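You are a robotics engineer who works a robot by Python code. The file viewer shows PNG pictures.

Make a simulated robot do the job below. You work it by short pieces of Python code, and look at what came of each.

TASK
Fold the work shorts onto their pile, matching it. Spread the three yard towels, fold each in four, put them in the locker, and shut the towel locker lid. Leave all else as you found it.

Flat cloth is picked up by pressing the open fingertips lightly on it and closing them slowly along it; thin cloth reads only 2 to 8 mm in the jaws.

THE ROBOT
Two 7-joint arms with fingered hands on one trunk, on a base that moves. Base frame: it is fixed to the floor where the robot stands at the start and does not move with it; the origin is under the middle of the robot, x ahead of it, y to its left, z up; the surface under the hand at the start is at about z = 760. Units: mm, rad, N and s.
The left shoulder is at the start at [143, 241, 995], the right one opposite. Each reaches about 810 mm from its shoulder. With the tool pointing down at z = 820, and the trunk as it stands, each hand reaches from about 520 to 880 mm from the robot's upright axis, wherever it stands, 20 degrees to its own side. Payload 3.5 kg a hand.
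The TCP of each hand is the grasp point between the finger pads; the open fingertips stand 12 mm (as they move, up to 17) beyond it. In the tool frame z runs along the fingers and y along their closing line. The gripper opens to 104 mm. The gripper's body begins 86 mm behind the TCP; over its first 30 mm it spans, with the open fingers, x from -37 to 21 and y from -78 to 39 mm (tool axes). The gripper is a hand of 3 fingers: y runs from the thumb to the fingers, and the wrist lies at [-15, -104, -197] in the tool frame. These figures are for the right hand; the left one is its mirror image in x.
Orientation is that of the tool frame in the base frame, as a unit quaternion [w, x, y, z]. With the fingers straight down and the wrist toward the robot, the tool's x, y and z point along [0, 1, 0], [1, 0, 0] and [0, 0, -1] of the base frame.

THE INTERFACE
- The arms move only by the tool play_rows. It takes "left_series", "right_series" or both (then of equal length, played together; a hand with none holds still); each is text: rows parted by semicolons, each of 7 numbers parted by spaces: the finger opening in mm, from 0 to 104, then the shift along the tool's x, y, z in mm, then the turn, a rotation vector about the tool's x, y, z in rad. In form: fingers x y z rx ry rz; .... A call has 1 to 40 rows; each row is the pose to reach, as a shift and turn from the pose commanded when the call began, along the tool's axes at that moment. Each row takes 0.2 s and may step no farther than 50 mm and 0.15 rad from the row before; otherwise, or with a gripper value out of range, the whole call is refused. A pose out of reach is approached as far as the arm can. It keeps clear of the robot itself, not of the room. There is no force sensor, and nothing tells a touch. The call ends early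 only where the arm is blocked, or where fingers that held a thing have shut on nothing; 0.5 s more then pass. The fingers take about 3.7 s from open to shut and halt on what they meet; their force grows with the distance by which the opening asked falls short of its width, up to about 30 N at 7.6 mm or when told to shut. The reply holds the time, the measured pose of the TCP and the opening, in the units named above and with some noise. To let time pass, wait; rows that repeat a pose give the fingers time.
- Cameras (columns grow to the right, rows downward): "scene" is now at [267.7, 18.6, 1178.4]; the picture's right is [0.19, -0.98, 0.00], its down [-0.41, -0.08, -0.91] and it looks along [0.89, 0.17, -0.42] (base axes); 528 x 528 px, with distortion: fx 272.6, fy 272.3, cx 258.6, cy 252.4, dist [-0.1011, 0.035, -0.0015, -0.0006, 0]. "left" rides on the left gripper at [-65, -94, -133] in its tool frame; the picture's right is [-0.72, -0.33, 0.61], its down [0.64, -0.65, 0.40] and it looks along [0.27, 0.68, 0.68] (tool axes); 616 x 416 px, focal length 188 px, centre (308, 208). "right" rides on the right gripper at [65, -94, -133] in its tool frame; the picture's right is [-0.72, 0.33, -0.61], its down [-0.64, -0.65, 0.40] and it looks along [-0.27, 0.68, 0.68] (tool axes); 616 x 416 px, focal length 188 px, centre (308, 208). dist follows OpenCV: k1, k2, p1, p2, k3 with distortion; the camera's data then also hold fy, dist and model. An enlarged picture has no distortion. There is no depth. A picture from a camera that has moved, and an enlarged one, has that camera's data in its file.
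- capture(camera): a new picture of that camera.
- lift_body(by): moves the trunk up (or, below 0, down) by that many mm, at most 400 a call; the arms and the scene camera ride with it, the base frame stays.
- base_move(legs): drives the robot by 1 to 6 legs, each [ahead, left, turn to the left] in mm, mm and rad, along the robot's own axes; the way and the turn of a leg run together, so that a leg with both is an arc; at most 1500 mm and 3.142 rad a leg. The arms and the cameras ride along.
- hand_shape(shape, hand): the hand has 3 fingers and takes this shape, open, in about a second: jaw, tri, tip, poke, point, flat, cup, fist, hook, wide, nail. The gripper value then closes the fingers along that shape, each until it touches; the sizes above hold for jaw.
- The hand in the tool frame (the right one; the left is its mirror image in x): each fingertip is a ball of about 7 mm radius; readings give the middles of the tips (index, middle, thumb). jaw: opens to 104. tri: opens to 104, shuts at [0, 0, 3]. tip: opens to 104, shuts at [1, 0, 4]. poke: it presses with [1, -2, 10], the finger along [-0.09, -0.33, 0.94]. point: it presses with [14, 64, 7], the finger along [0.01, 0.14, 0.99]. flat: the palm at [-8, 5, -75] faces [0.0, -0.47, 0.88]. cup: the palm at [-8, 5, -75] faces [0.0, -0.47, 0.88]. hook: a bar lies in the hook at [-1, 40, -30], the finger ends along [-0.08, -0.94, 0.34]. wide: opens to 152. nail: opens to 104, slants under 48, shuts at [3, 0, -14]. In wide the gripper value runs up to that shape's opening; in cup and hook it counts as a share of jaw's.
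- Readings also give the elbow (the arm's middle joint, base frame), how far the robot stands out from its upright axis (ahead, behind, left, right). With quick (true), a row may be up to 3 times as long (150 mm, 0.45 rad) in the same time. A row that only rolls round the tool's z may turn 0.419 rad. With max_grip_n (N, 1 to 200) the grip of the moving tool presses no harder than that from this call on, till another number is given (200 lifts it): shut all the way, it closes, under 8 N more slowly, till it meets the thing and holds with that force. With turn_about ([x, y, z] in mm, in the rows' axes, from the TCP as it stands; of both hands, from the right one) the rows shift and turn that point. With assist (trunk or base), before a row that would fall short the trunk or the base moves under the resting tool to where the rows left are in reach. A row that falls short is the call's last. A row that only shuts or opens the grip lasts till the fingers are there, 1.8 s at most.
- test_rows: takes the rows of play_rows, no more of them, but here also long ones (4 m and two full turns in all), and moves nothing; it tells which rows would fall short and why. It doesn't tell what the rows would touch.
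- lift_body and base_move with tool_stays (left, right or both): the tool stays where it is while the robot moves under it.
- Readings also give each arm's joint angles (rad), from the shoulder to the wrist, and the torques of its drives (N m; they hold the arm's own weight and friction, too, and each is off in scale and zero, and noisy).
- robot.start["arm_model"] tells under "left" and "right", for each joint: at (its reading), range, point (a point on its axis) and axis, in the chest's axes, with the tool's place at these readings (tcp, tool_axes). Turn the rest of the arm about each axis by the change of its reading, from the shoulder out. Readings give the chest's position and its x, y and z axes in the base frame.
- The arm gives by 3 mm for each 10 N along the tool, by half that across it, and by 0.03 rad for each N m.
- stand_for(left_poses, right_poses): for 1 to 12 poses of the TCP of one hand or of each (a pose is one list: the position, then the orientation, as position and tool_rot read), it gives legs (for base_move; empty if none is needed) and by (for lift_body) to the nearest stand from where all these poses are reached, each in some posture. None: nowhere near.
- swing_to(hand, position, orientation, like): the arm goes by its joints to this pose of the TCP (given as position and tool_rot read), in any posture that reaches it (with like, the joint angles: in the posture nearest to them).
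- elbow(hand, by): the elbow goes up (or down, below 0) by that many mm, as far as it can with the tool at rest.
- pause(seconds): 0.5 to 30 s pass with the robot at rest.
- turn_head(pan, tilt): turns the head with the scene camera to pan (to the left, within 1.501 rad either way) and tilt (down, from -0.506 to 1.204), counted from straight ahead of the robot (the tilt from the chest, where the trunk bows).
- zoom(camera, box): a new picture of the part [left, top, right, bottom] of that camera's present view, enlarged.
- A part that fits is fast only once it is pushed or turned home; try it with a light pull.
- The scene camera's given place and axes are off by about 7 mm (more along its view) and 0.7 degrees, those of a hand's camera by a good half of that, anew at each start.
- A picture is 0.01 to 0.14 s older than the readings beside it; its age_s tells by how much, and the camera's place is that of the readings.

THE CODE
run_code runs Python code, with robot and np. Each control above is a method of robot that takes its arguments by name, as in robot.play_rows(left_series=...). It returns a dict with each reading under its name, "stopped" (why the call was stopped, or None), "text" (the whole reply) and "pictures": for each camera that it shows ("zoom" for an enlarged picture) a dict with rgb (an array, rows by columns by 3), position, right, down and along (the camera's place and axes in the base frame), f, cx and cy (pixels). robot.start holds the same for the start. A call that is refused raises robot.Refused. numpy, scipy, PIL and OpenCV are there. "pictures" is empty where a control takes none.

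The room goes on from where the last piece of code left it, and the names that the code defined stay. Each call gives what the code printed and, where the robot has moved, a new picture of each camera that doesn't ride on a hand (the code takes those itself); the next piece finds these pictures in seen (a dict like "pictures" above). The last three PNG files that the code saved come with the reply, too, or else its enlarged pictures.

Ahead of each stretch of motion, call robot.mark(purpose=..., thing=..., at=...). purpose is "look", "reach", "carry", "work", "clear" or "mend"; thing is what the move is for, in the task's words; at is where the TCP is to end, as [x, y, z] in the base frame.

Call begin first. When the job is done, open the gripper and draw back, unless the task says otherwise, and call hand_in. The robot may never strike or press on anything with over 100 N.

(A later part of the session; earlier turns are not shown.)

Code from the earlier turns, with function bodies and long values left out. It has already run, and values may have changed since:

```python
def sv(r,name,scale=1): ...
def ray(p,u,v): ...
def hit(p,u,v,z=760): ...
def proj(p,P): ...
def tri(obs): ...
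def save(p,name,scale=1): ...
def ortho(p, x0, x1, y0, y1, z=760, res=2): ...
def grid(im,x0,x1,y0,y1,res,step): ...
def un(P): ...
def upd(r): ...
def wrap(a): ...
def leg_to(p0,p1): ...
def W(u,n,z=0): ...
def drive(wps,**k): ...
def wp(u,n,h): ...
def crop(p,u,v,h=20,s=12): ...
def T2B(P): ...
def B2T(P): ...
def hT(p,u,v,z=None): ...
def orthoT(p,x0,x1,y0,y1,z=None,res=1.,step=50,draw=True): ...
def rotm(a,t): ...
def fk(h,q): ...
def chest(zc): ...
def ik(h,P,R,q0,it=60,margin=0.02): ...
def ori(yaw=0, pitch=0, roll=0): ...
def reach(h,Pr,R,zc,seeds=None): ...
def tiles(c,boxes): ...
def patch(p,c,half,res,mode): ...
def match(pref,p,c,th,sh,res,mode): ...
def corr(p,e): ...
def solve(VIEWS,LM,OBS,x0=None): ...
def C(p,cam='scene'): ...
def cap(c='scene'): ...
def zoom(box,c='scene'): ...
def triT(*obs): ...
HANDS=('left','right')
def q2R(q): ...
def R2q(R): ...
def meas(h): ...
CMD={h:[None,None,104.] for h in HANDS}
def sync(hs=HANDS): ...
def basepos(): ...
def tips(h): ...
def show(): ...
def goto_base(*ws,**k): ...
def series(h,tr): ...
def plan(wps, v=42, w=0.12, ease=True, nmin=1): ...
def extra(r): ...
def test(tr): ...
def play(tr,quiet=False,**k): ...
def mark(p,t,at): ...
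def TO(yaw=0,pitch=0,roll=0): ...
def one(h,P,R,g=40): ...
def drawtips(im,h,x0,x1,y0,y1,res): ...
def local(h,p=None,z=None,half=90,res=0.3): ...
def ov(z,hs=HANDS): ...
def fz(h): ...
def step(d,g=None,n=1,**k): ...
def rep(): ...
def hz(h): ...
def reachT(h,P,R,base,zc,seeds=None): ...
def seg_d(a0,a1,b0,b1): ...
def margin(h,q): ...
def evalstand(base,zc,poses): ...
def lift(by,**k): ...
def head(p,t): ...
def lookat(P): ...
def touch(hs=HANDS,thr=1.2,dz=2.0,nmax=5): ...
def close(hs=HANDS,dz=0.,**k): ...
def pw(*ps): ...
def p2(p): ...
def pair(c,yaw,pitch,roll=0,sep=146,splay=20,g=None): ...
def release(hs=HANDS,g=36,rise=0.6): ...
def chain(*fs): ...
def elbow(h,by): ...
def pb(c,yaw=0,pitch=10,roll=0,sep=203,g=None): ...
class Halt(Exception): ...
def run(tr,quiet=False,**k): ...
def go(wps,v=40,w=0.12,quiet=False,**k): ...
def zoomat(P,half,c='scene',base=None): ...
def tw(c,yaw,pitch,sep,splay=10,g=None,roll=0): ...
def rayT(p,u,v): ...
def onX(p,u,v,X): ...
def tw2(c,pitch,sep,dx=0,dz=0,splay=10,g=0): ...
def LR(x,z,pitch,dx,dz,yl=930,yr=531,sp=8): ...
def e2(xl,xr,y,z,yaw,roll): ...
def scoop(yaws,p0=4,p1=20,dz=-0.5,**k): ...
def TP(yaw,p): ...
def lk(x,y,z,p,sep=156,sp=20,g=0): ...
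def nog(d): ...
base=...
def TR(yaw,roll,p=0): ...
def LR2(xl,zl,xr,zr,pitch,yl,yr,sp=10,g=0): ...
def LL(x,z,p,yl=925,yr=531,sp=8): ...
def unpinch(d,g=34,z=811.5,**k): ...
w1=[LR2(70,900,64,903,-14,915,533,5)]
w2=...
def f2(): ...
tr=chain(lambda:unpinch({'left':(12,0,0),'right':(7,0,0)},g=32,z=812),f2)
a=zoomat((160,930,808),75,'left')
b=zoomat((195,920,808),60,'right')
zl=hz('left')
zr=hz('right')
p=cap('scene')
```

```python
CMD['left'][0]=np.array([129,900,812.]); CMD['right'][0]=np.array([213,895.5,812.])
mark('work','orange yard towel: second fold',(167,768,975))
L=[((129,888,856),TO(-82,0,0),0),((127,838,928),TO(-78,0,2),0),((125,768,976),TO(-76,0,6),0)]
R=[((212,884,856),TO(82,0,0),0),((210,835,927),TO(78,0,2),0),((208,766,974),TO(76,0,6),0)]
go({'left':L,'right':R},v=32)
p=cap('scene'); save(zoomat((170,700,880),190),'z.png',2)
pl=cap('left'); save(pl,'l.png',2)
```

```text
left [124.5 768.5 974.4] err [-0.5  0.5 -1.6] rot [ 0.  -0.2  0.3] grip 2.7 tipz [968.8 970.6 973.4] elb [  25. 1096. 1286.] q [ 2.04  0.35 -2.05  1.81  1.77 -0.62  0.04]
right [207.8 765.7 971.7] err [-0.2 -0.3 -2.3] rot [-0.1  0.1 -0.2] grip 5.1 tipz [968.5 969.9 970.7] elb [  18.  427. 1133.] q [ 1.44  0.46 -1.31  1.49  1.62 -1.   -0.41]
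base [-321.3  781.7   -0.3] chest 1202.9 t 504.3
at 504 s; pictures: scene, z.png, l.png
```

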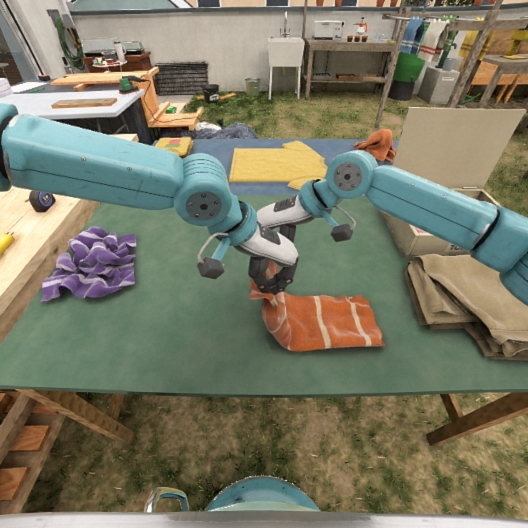

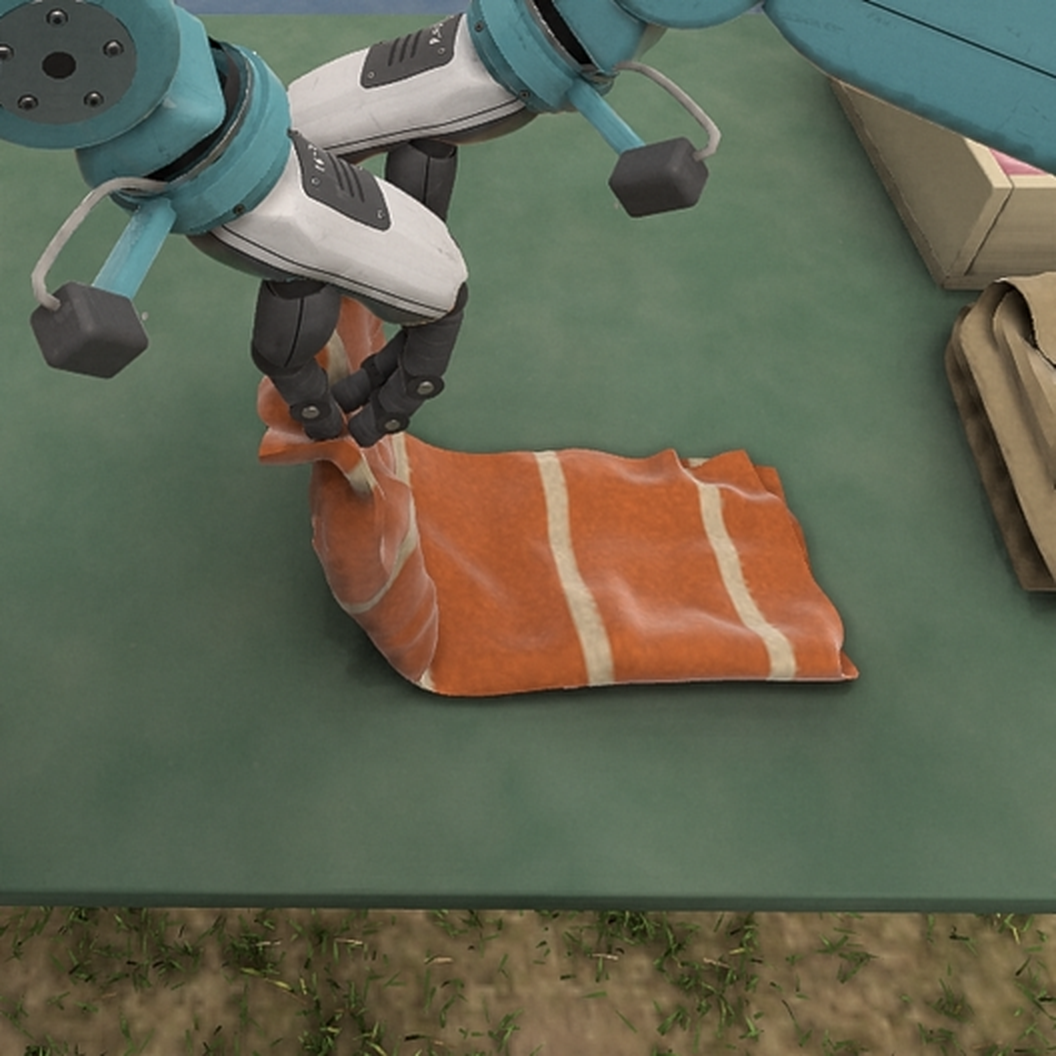

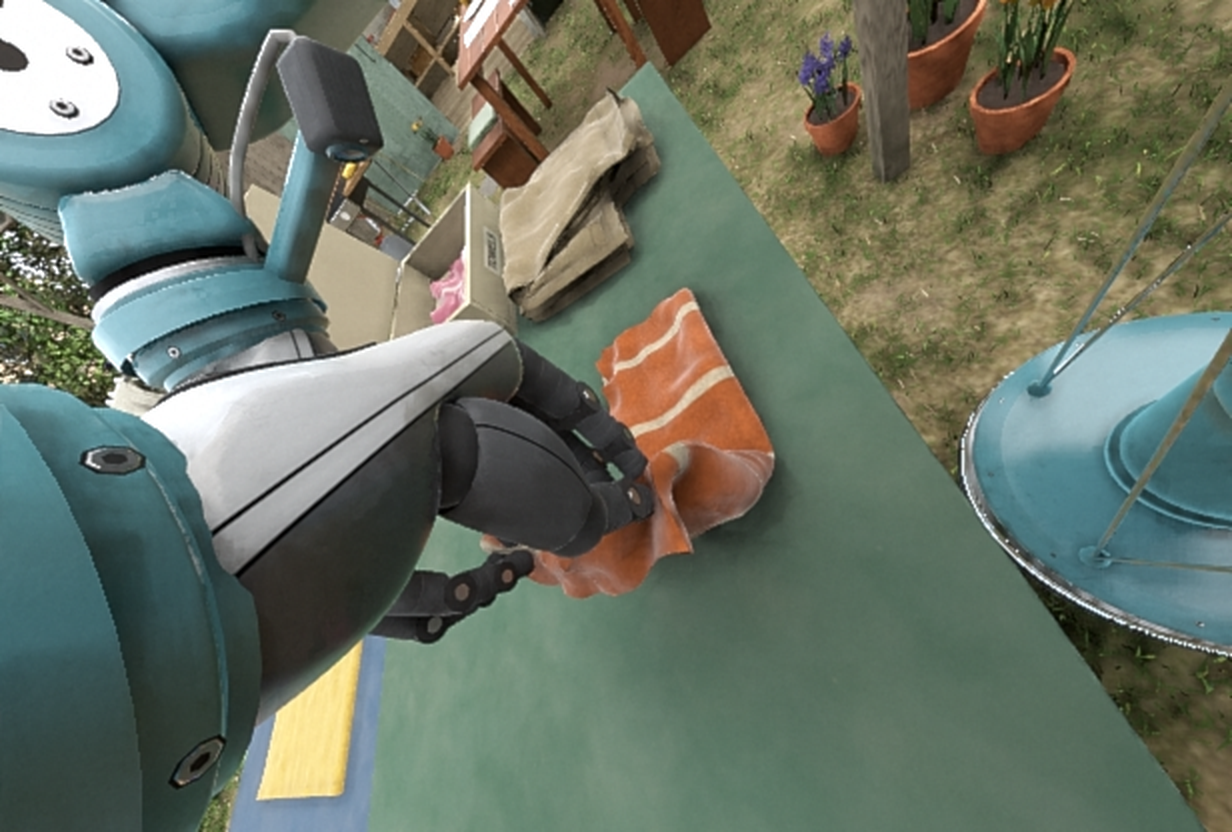

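```python
mark('work','orange yard towel: second fold',(158,556,828))
goto_base((-325,680,0))
for h in HANDS: CMD[h][2]=0
show()
p=cap('scene'); save(orthoT(p,40,320,440,800,z=808,res=0.4,step=20),'o.png')
```

```text
[[  -3.39 -101.69    0.01]]
[1600.4, 726.6, -2.009] want [1601.239  723.573   -2.012]
left [120.6 670.1 974. ] err [0. 0. 0.] rot [0. 0. 0.] grip 2.7 tipz [968.4 970.3 973. ] elb [  20.  998. 1285.] q [ 2.04  0.35 -2.05  1.81  1.77 -0.62  0.04]
right [204.  667.8 971.5] err [0. 0. 0.] rot [0. 0. 0.] grip 5.1 tipz [968.3 969.7 970.5] elb [  16.  329. 1133.] q [ 1.44  0.46 -1.31  1.48  1.62 -1.   -0.41]
base [-327.4  677.9    0.2] chest 1202.9 t 505.8
at 506 s; pictures: scene, o.png
```

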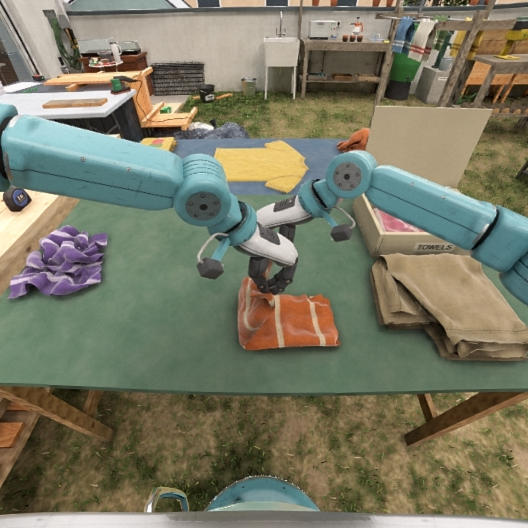

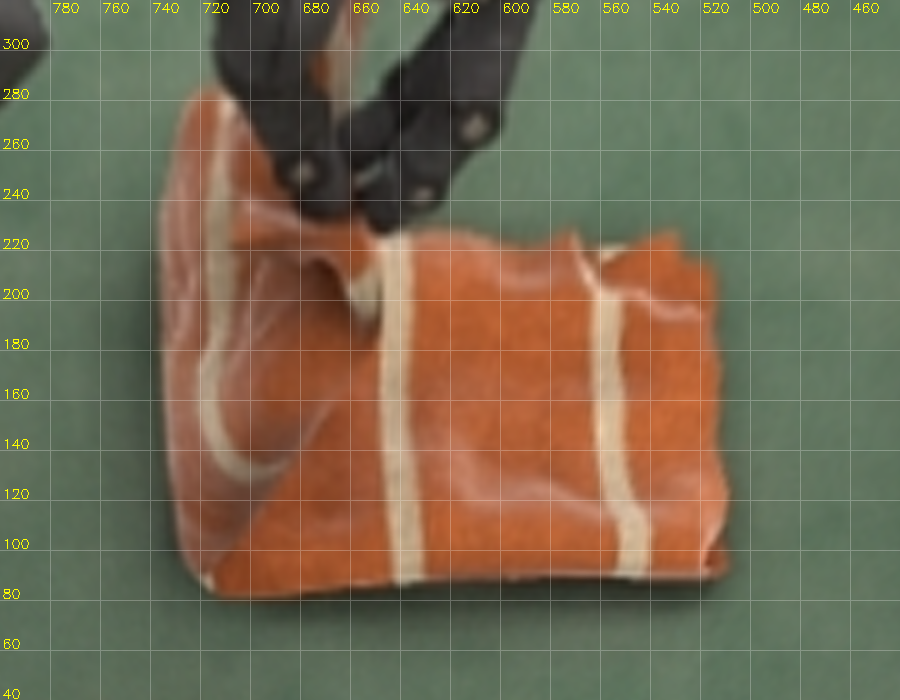

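```python
L=[((118,622,944),TO(-78,0,12),0),((115,578,888),TO(-77,0,20),0),((113,558,829),TO(-75,0,26),0)]
R=[((201,620,942),TO(74,0,12),0),((198,577,887),TO(74,0,20),0),((197,557,827),TO(74,0,26),0)]
go({'left':L,'right':R},v=28)
p=cap('scene'); save(orthoT(p,40,320,440,800,z=812,res=0.4,step=20),'o.png')
save(zoomat((160,600,820),120),'z.png',2)
pl=cap('left'); save(pl,'l.png',2)
```

```text
left [112.6 558.3 829.3] err [-0.4  0.3  0.3] rot [-0.1 -0.   0. ] grip 2.7 tipz [821.2 824.6 830. ] elb [  21.  817. 1150.] q [ 1.56 -0.26 -1.94  1.1   1.46 -1.01  0.09]
right [196.8 557.2 827.4] err [-0.2  0.2  0.4] rot [ 0.1 -0.   0.1] grip 4.8 tipz [828.2 827.7 824.6] elb [ -69.  276. 1027.] q [ 0.9   0.64 -1.01  1.23  2.09 -0.91 -1.3 ]
base [-327.4  677.5    0.2] chest 1202.9 t 508.4
at 508 s; pictures: scene, o.png, z.png, l.png
```

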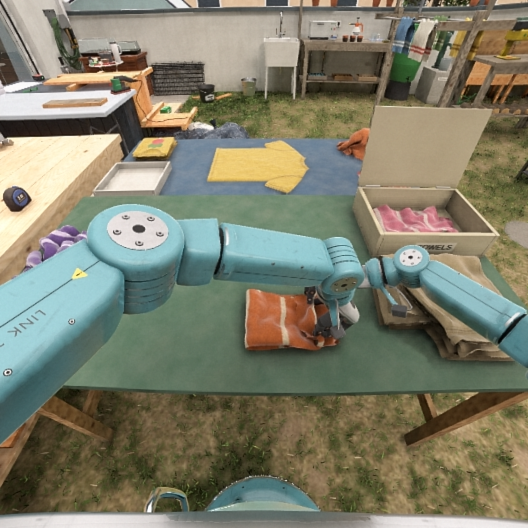

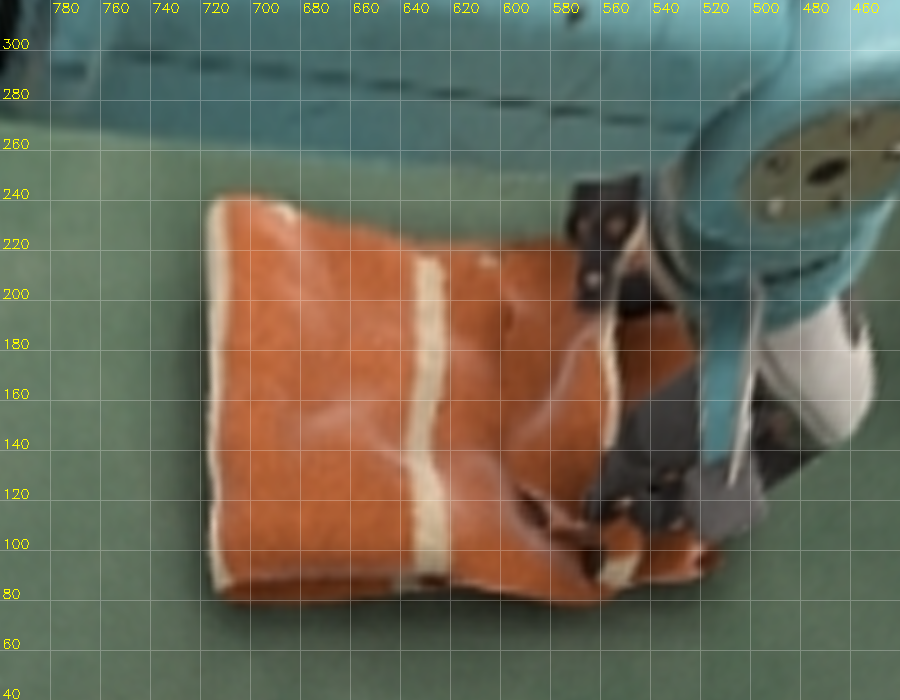

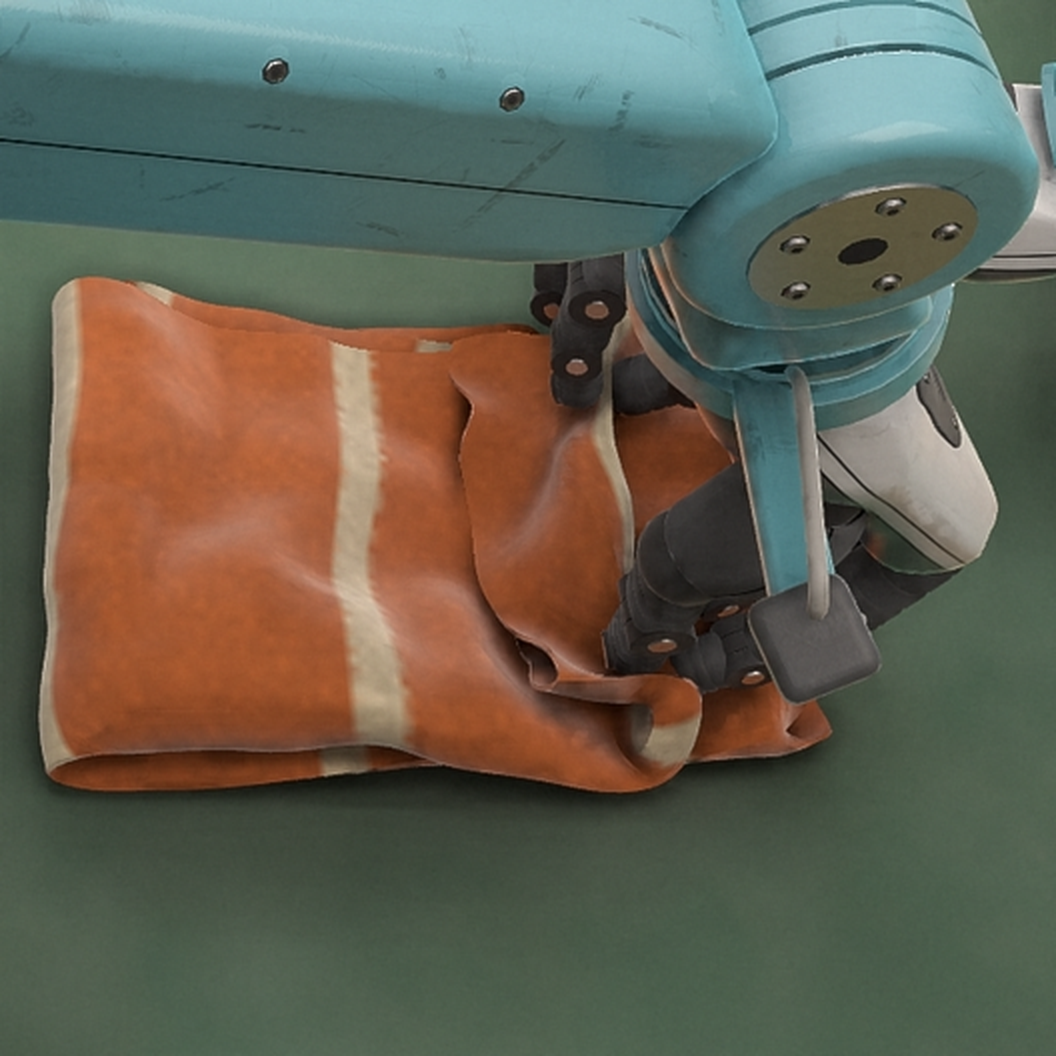

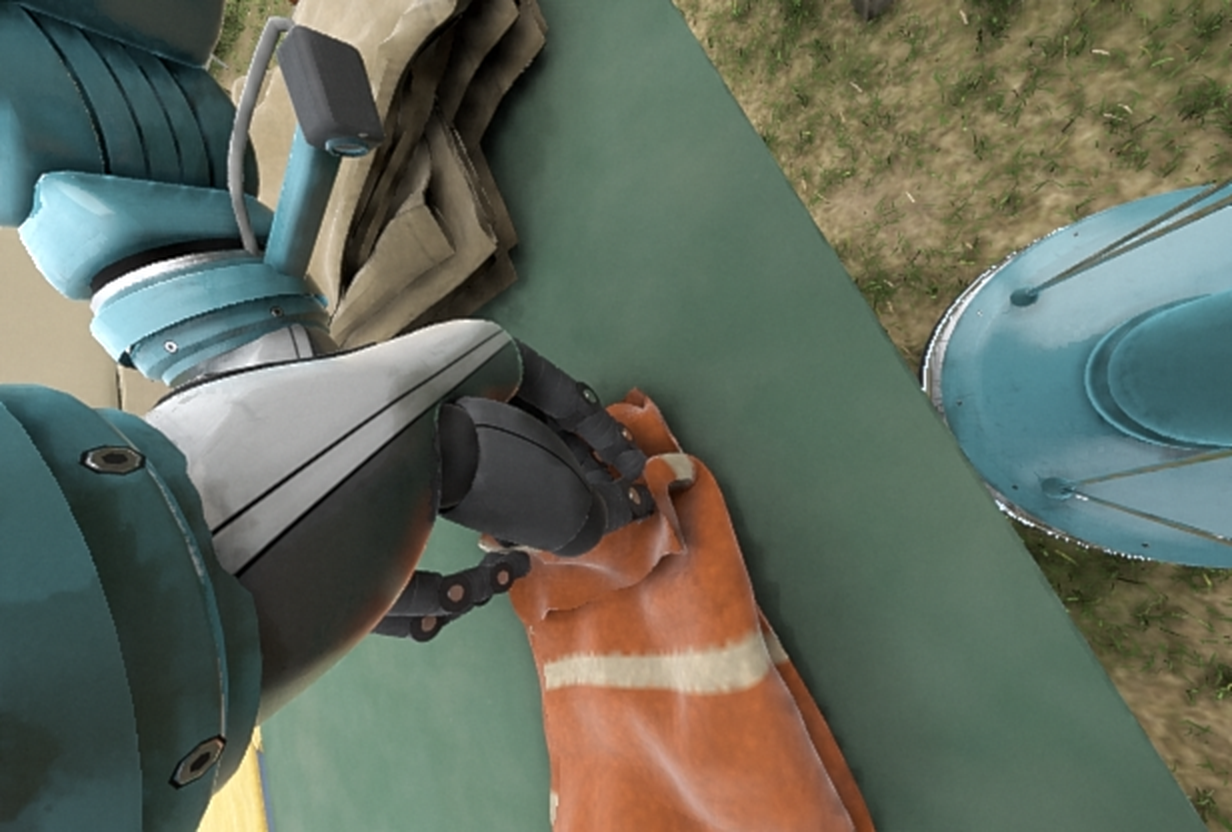

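```python
mark('clear','orange yard towel',(160,480,865))
L=[((113,560,829),None,10),((113,563,828),None,22),((112,535,826),None,22),((110,495,828),None,22),((112,480,868),TO(-65,0,14),30)]
R=[((197,559,827),None,10),((197,562,825),None,22),((198,535,823),None,22),((200,492,824),None,22),((203,480,866),TO(65,0,14),30)]
tr=chain(lambda:plan({'left':L[:2],'right':R[:2]},v=1.6,ease=False),lambda:plan({'left':L[2:],'right':R[2:]},v=20)); print(len(tr['left']))
run(tr)
p=cap('scene'); save(orthoT(p,40,320,440,800,z=812,res=0.4,step=20),'o.png')
save(zoomat((160,600,820),120),'z.png',2)
pl=cap('left'); save(pl,'l.png',2)
```

```text
12
Traceback (most recent call last):
  File "code179", line 5, in <module>
    run(tr)
    ~~~^^^^
  File "code78", line 5, in run
    if 'every row' not in t: raise Halt('NOT PLAYED: '+t.split('\nleft fingertips')[0].split('\nright fingertips')[0])
                             ^^^^^^^^^^^^^^^^^^^^^^^^^^^^^^^^^^^^^^^^^^^^^^^^^^^^^^^^^^^^^^^^^^^^^^^^^^^^^^^^^^^^^^^^^
Halt: NOT PLAYED: left hand would fall short: row 8, 9 (row 8: joint 2 at its end (1 is at the shoulder); short by 12.0 mm and 0.0 rad; another posture of the arm reaches the last pose; with assist the robot looks for a place from which the rows are in reach)
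at 508 s; pictures: scene
```

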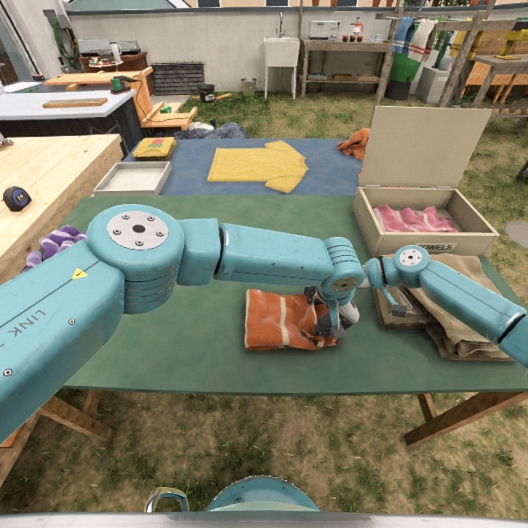

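```python
L=[((113,560,829),TO(-75,0,18),10),((113,563,827),TO(-75,0,8),22),((112,535,824),TO(-74,0,5),22),((110,497,826),TO(-72,0,4),22),((112,485,868),TO(-60,0,4),30)]
tr=chain(lambda:plan({'left':L[:2],'right':R[:2]},v=1.6,w=0.08,ease=False),lambda:plan({'left':L[2:],'right':R[2:]},v=20)); print(len(tr['left']))
run(tr)
p=cap('scene'); save(orthoT(p,40,320,440,800,z=812,res=0.4,step=20),'o.png')
save(zoomat((160,600,820),120),'z.png',2)
pl=cap('left'); save(pl,'l.png',2)
```

```text
13
left [111.8 485.4 868.1] err [-0.2  0.4  0.1] rot [-0.   0.1 -0.2] grip 28.5 tipz [862.7 863.4 867.1] elb [  16.  842. 1102.] q [ 1.36 -0.16 -1.61  1.28  0.94 -0.98  0.5 ]
right [203.4 481.5 866.4] err [0.4 1.5 0.4] rot [-0.  -0.2  0.2] grip 29.1 tipz [868.  866.3 859.1] elb [ -80.  225. 1079.] q [ 1.04  0.87 -1.12  1.44  1.91 -0.87 -0.92]
base [-327.4  677.5    0.2] chest 1203.2 t 512.1
at 512 s; pictures: scene, o.png, z.png, l.png
```

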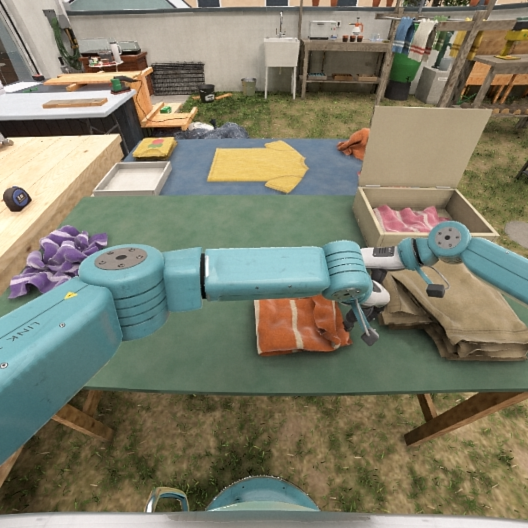

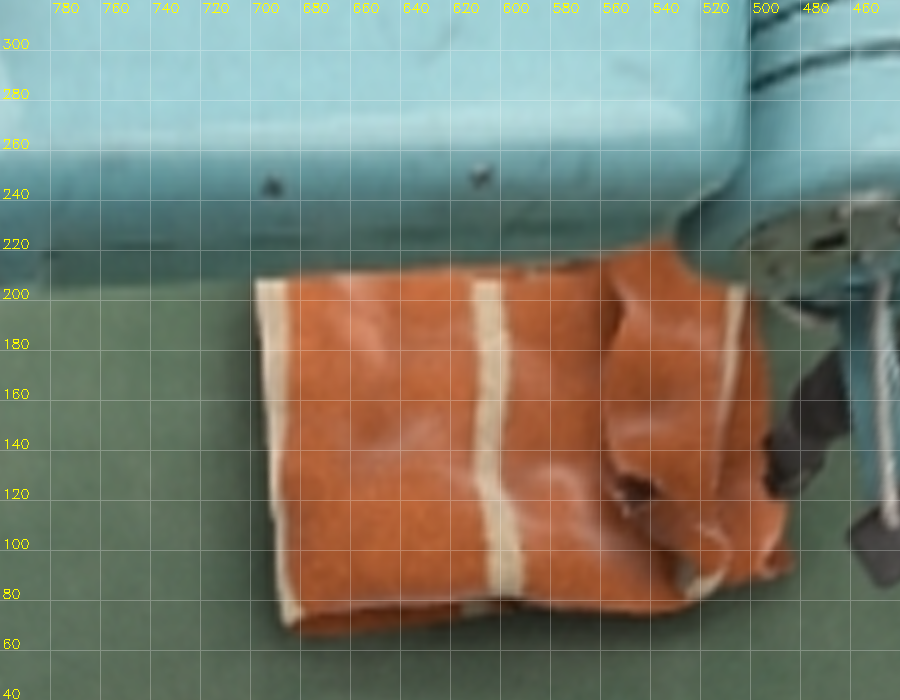

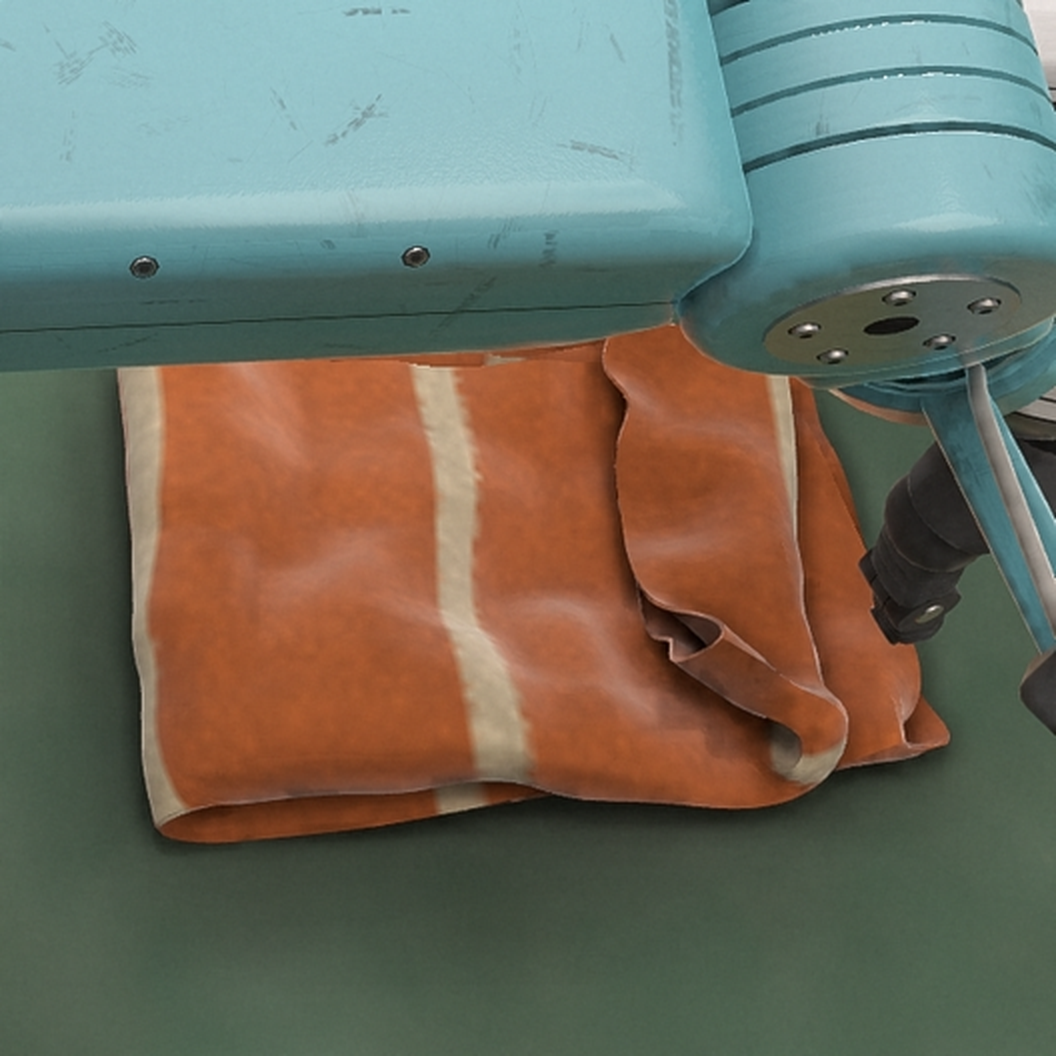

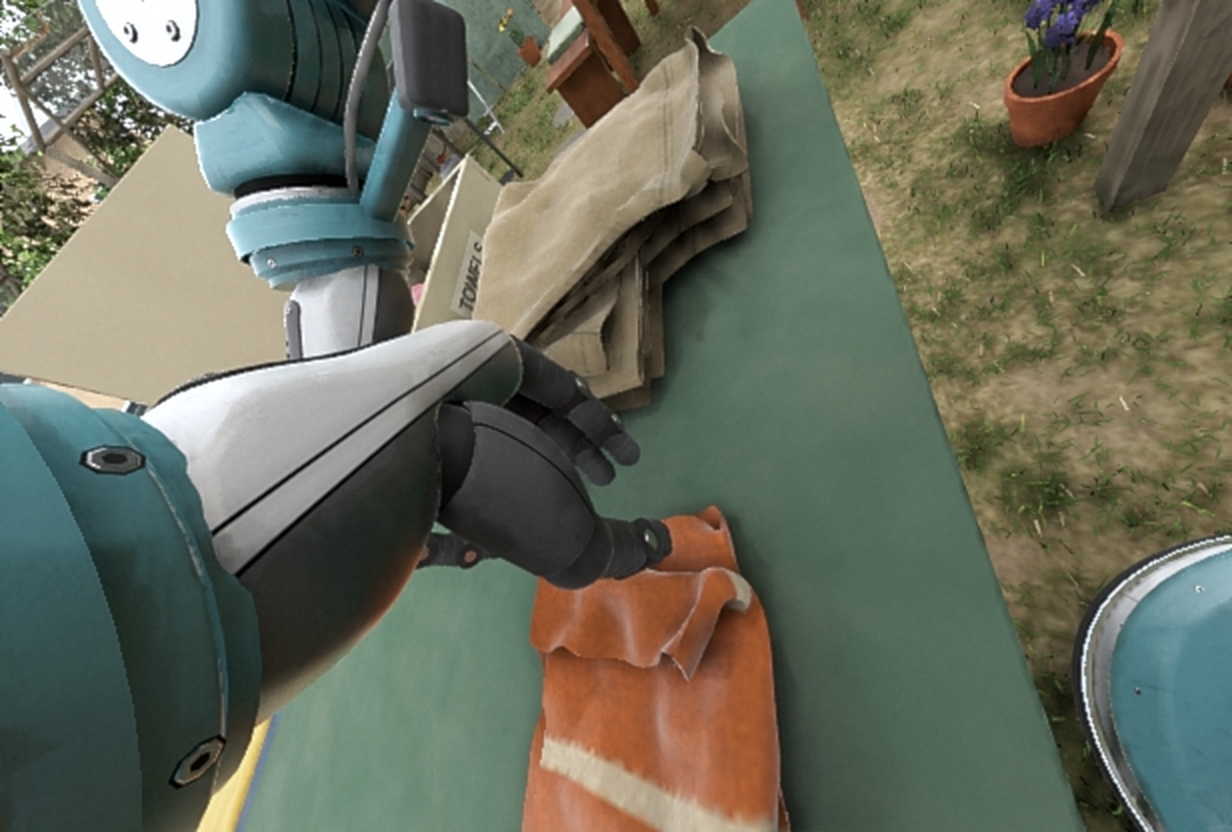

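```python
import inspect
show()
p=cap(); save(p,'a.png',2)
z=zoomat((150,580,805),130,base=p); save(z,'b.png',1.5)
l=cap('left'); r=cap('right')
save(np.hstack([orthoT(l,30,290,430,730,z=810,res=0.45,step=20),orthoT(r,30,290,430,730,z=810,res=0.45,step=20)]),'c.png')
```

```text
left [111.8 485.4 868.1] err [-0.2  0.4  0.1] rot [-0.   0.1 -0.2] grip 28.5 tipz [862.7 863.4 867.1] elb [  16.  842. 1102.] q [ 1.36 -0.16 -1.61  1.28  0.94 -0.98  0.5 ]
right [203.4 481.5 866.4] err [0.4 1.5 0.4] rot [-0.  -0.2  0.2] grip 29.1 tipz [868.  866.3 859.1] elb [ -80.  225. 1079.] q [ 1.04  0.87 -1.12  1.44  1.91 -0.87 -0.92]
base [-327.4  677.5    0.2] chest 1203.2 t 512.1
at 512 s; pictures: a.png, b.png, c.png
```

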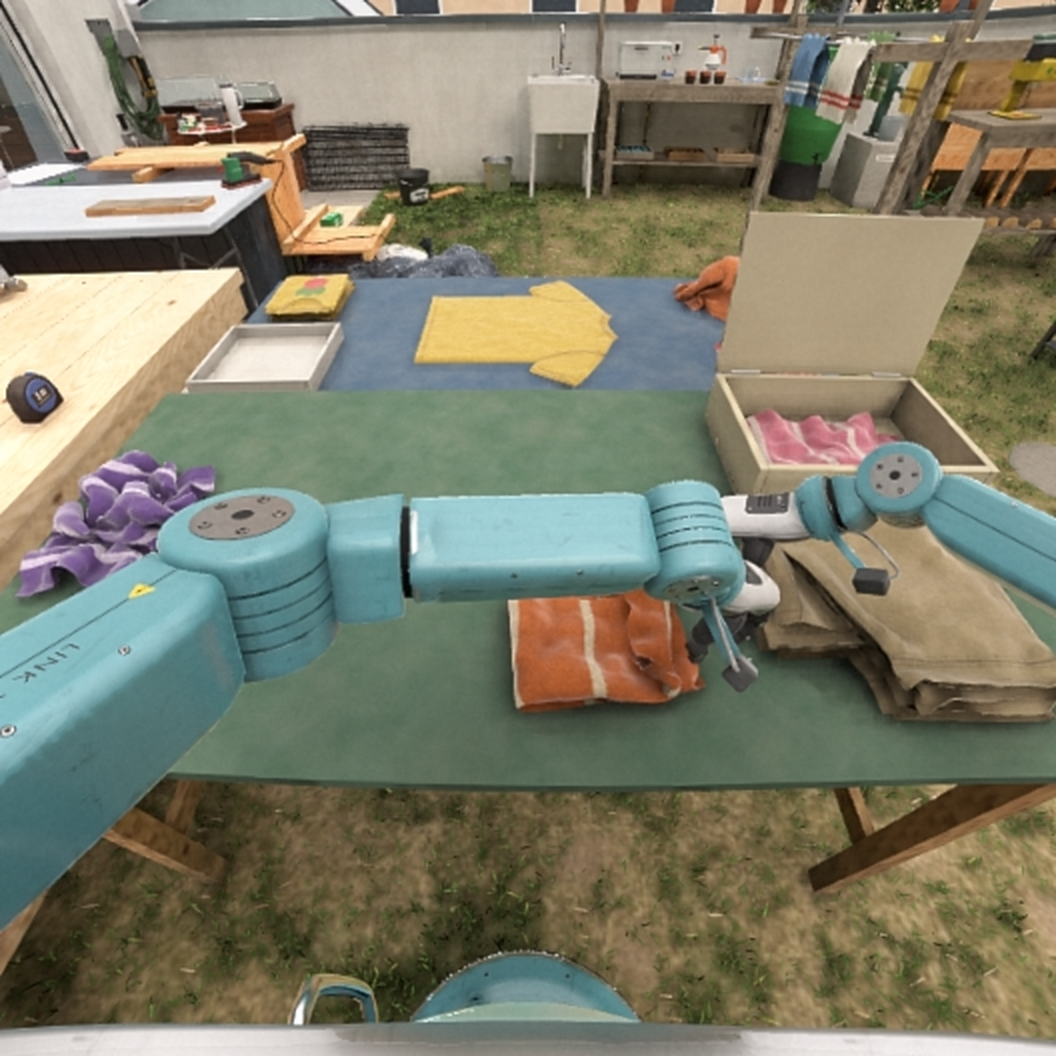

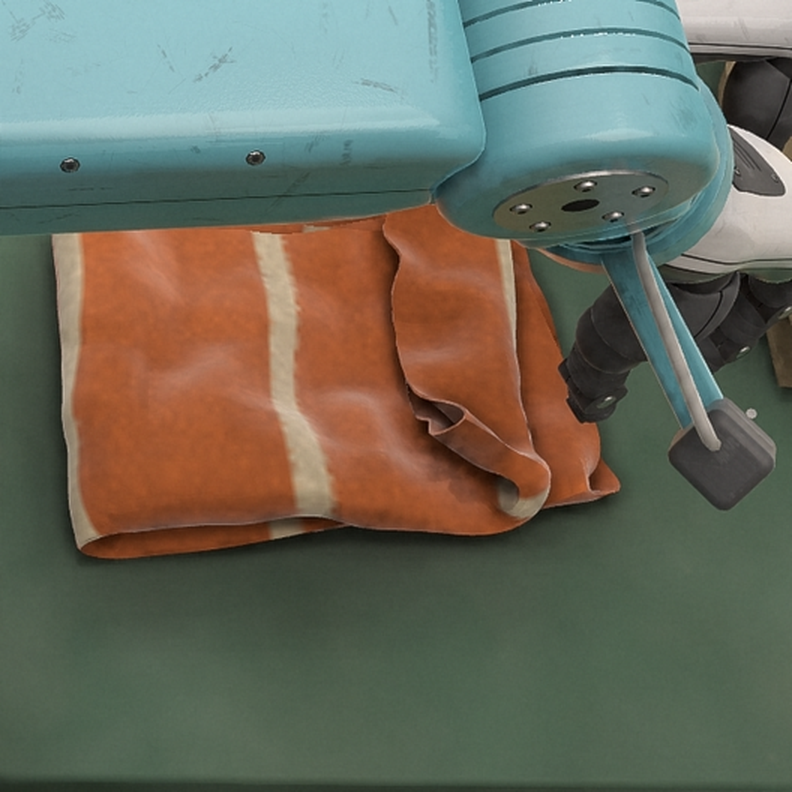

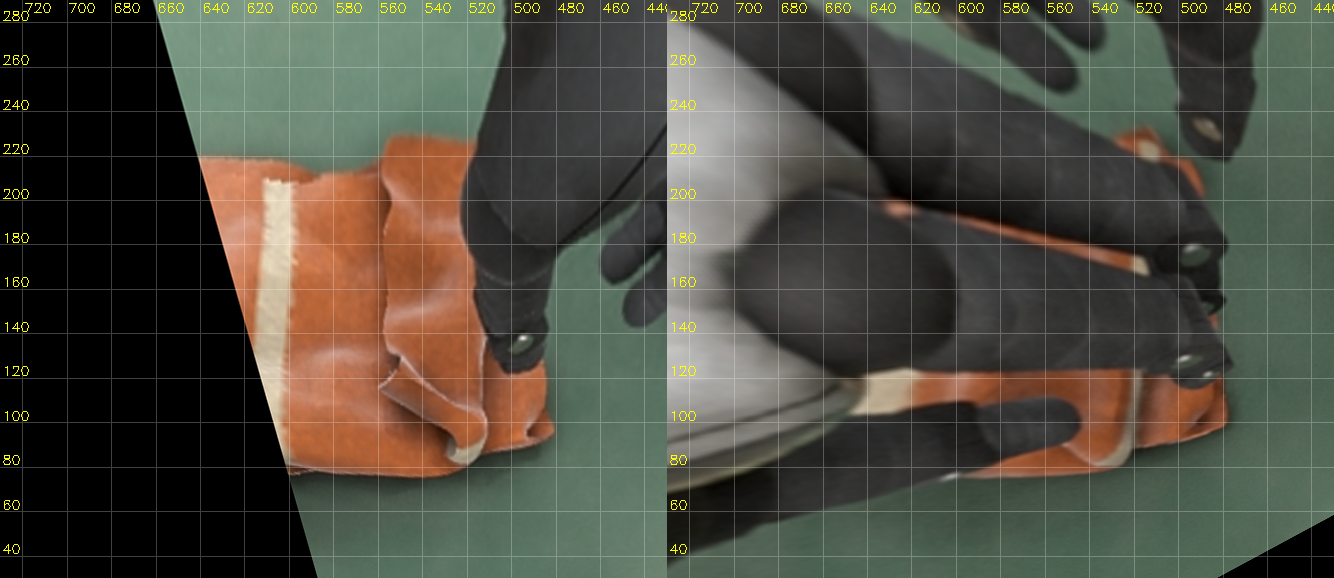

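```python
def oz(pc,u,v,x1,y1,res,z0):
    return tuple(proj(pc,T2B([[x1-v*res,y1-u*res,z0]]))[0])
for (uo,vo),(uz,vz) in [((380,387),(428,432)),((400,358),(412,394)),((385,140),(386,222)),((553,430),(620,491)),((450,455),(500,500)),((386,330),(400,355))]:
    X,e=tri([(l,oz(l,uo,vo,290,730,0.45,810)),(z,((uz+.5)/1.5-.5,(vz+.5)/1.5-.5))]); print(B2T(X).round(1),np.round(np.ravel(e),1))
base=(-327.4,677.5,0.2)
for yl,pl in [(-60,10),(-75,10),(-60,20)]:
  for yr,rr in [(10,0),(20,0),(10,10),(10,-10)]:
    print(yl,pl,yr,rr,evalstand(base,1203,[{'left':(np.array([160,650,814.]),TP(yl,pl)),'right':(np.array([160,y,817.]),TR(yr,rr,3))} for y in (572,455)]))
print(TO(0,0,14).round(2))
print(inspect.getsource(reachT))
```

```text
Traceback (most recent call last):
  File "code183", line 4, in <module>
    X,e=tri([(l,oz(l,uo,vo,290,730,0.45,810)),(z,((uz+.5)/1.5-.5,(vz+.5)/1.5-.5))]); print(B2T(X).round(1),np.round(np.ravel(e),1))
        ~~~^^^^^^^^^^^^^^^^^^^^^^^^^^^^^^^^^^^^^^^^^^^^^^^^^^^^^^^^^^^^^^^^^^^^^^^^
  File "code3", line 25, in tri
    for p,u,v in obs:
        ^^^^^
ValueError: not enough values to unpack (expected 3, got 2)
at 512 s; pictures: none, as the robot has not moved
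```

```python
for (uo,vo),(uz,vz) in [((380,387),(428,432)),((400,358),(412,394)),((385,140),(386,222)),((553,430),(620,491)),((450,455),(500,500)),((386,330),(400,355))]:
    X,e=tri([(l,*oz(l,uo,vo,290,730,0.45,810)),(z,(uz+.5)/1.5-.5,(vz+.5)/1.5-.5)]); print(B2T(X).round(1),np.round(np.ravel(e),1))
base=(-327.4,677.5,0.2)
for yl,pl in [(-60,10),(-75,10),(-60,20)]:
  for yr,rr in [(10,0),(20,0),(10,10),(10,-10)]:
    print(yl,pl,yr,rr,evalstand(base,1203,[{'left':(np.array([160,650,814.]),TP(yl,pl)),'right':(np.array([160,y,817.]),TR(yr,rr,3))} for y in (572,455)]))
print(TO(0,0,14).round(2))
```

```text
[105.1 555.  830.1] [-0.2 -0.   0.   0.3]
[137.  551.6 799.2] [-1.2 -0.2 -0.1  2.2]
[205.3 554.8 826.4] [ 1.6  1.5  2.3 -3.2]
[ 99.6 478.3 798.6] [ 1.5 -0.6 -1.5 -3.1]
[ 86.  527.9 812.1] [-1.6  0.5  1.1  2.6]
[147.2 556.5 807.7] [-3.2 -0.8 -0.7  5.8]
-60 10 10 0 ['0.84,e1.6/0.56,e1.9 d245', '0.84,e1.6/0.51,e2.0 d360']
-60 10 20 0 ['0.84,e1.6/0.57,e1.9 d262', '0.84,e1.6/0.54,e2.0 d378']
-60 10 10 10 ['0.84,e1.6/0.57,e1.9 d276', '0.84,e1.6/0.55,e2.0 d391']
-60 10 10 -10 ['0.84,e1.6/0.59,e1.9 d215', '0.84,e1.6/0.48,e2.0 d329']
-75 10 10 0 ['0.81,e1.5/0.56,e1.9 d265', '0.81,e1.5/0.51,e2.0 d377']
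-75 10 20 0 ['0.81,e1.5/0.57,e1.9 d280', '0.81,e1.5/0.54,e2.0 d393']
-75 10 10 10 ['0.81,e1.5/0.57,e1.9 d293', '0.81,e1.5/0.55,e2.0 d407']
-75 10 10 -10 ['0.81,e1.5/0.59,e1.9 d236', '0.81,e1.5/0.48,e2.0 d346']
-60 20 10 0 ['0.86,e1.7/0.56,e1.9 d270', '0.86,e1.7/0.51,e2.0 d385']
-60 20 20 0 ['0.86,e1.7/0.57,e1.9 d287', '0.86,e1.7/0.54,e2.0 d403']
-60 20 10 10 ['0.86,e1.7/0.57,e1.9 d300', '0.86,e1.7/0.55,e2.0 d416']
-60 20 10 -10 ['0.86,e1.7/0.59,e1.9 d239', '0.86,e1.7/0.48,e2.0 d353']
[[ 0.    1.    0.  ]
 [ 0.97  0.    0.24]
 [ 0.24  0.   -0.97]]
at 512 s; pictures: none, as the robot has not moved
```

```python
RL=TR(-14,-20,3.5); RR=TR(14,14,3)
print(evalstand(base,1203,[{'left':(np.array([146,662,815.]),RL),'right':(np.array([158,y,818.]),RR)} for y in (582,455)]))
mark('reach','orange yard towel (pin it, reach its turned-in end)',(158,582,818))
go({'left':[((125,585,868),TR(-45,-8,1),42),((144,655,846),RL,58),((146,662,826),RL,60),((146,662,815),RL,60)],
    'right':[((203,487,866),TR(55,14,0),38),((172,545,858),TR(22,14,3),56),((159,579,838),RR,60),((158,582,818.5),RR,60)]},v=36)
p=cap(); z=zoomat((150,580,805),130,base=p); save(z,'b.png',1.5)
save(local('right',z=812,half=110,res=0.35),'c.png')
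```

```text
['0.70,e1.8/0.59,e1.9 d272', '0.70,e1.8/0.60,e1.9 d399']
left [146.5 662.9 816.8] err [0.5 0.9 1.8] rot [-0.2 -0.2 -0.1] grip 59.4 tipz [817.5 811.4 811.2] elb [ -46. 1029. 1017.] q [ 0.98  0.47 -1.41  1.8   0.35 -0.95  1.36]
right [158.1 583.1 818.2] err [ 0.1  1.1 -0.3] rot [ 0.  -0.   0.1] grip 59.1 tipz [817.2 813.6 812.2] elb [ -79.  257. 1035.] q [ 0.92  0.73 -1.29  1.91  0.47 -0.93  1.14]
base [-327.4  677.6    0.2] chest 1202.5 t 515.0
at 515 s; pictures: scene, b.png, c.png
```

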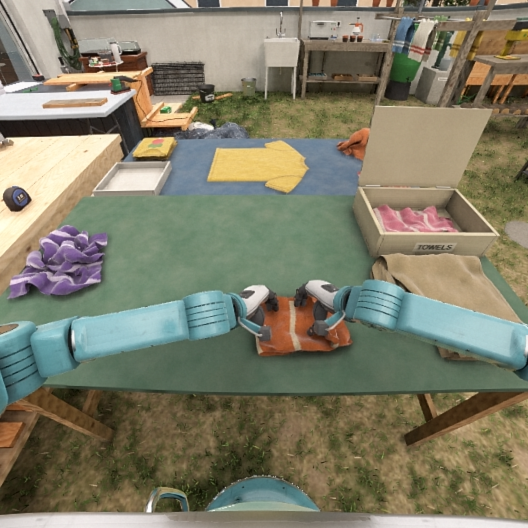

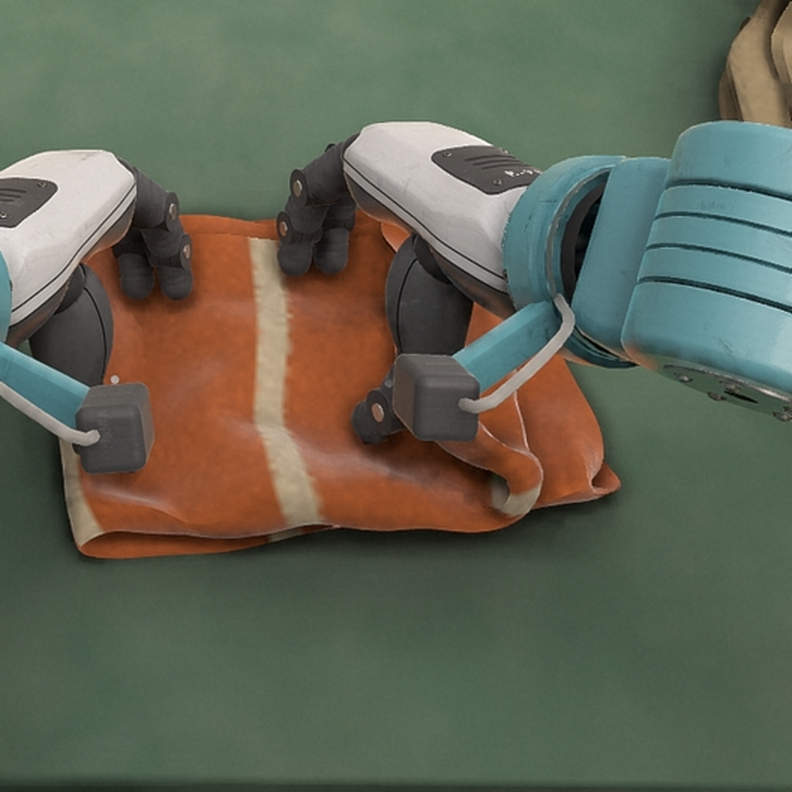

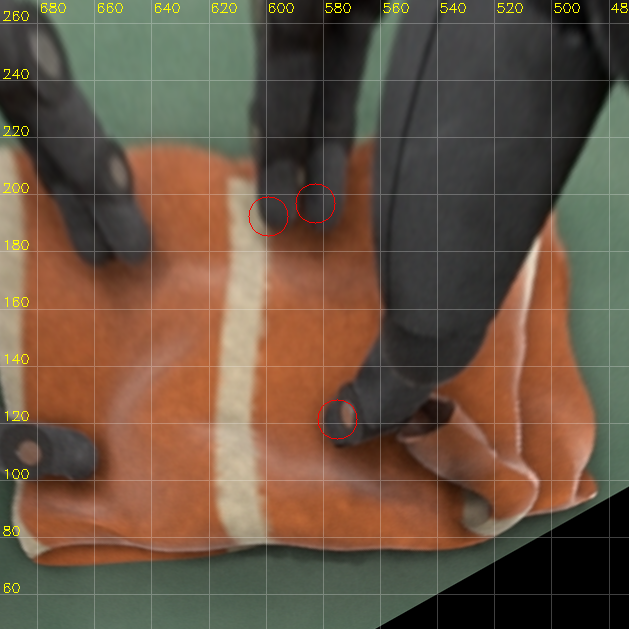

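```python
mark('work','orange yard towel (stroke its end flat)',(160,455,826))
go({'right':[((158,540,819),RR,60),((160,490,818),RR,60),((161,468,818),RR,60),((161,452,826),RR,60)]},v=20)
p=cap(); z=zoomat((150,570,805),130,base=p); save(z,'b.png',1.5)
save(orthoT(cap('right'),30,290,420,700,z=810,res=0.4,step=20),'c.png')
```

```text
left [146.4 662.8 816.6] err [0.4 0.8 1.6] rot [-0.2 -0.2 -0.2] grip 58.8 tipz [817.4 811.2 812.4] elb [ -46. 1029. 1017.] q [ 0.98  0.47 -1.41  1.8   0.35 -0.95  1.36]
right [160.7 452.6 825.6] err [-0.3  0.6 -0.4] rot [0.  0.1 0.2] grip 59.1 tipz [824.6 821.  820.7] elb [-131.  184. 1093.] q [ 0.96  1.08 -1.31  1.91  0.75 -0.63  0.9 ]
base [-327.4  677.5    0.2] chest 1203.1 t 517.3
at 517 s; pictures: scene, b.png, c.png
```

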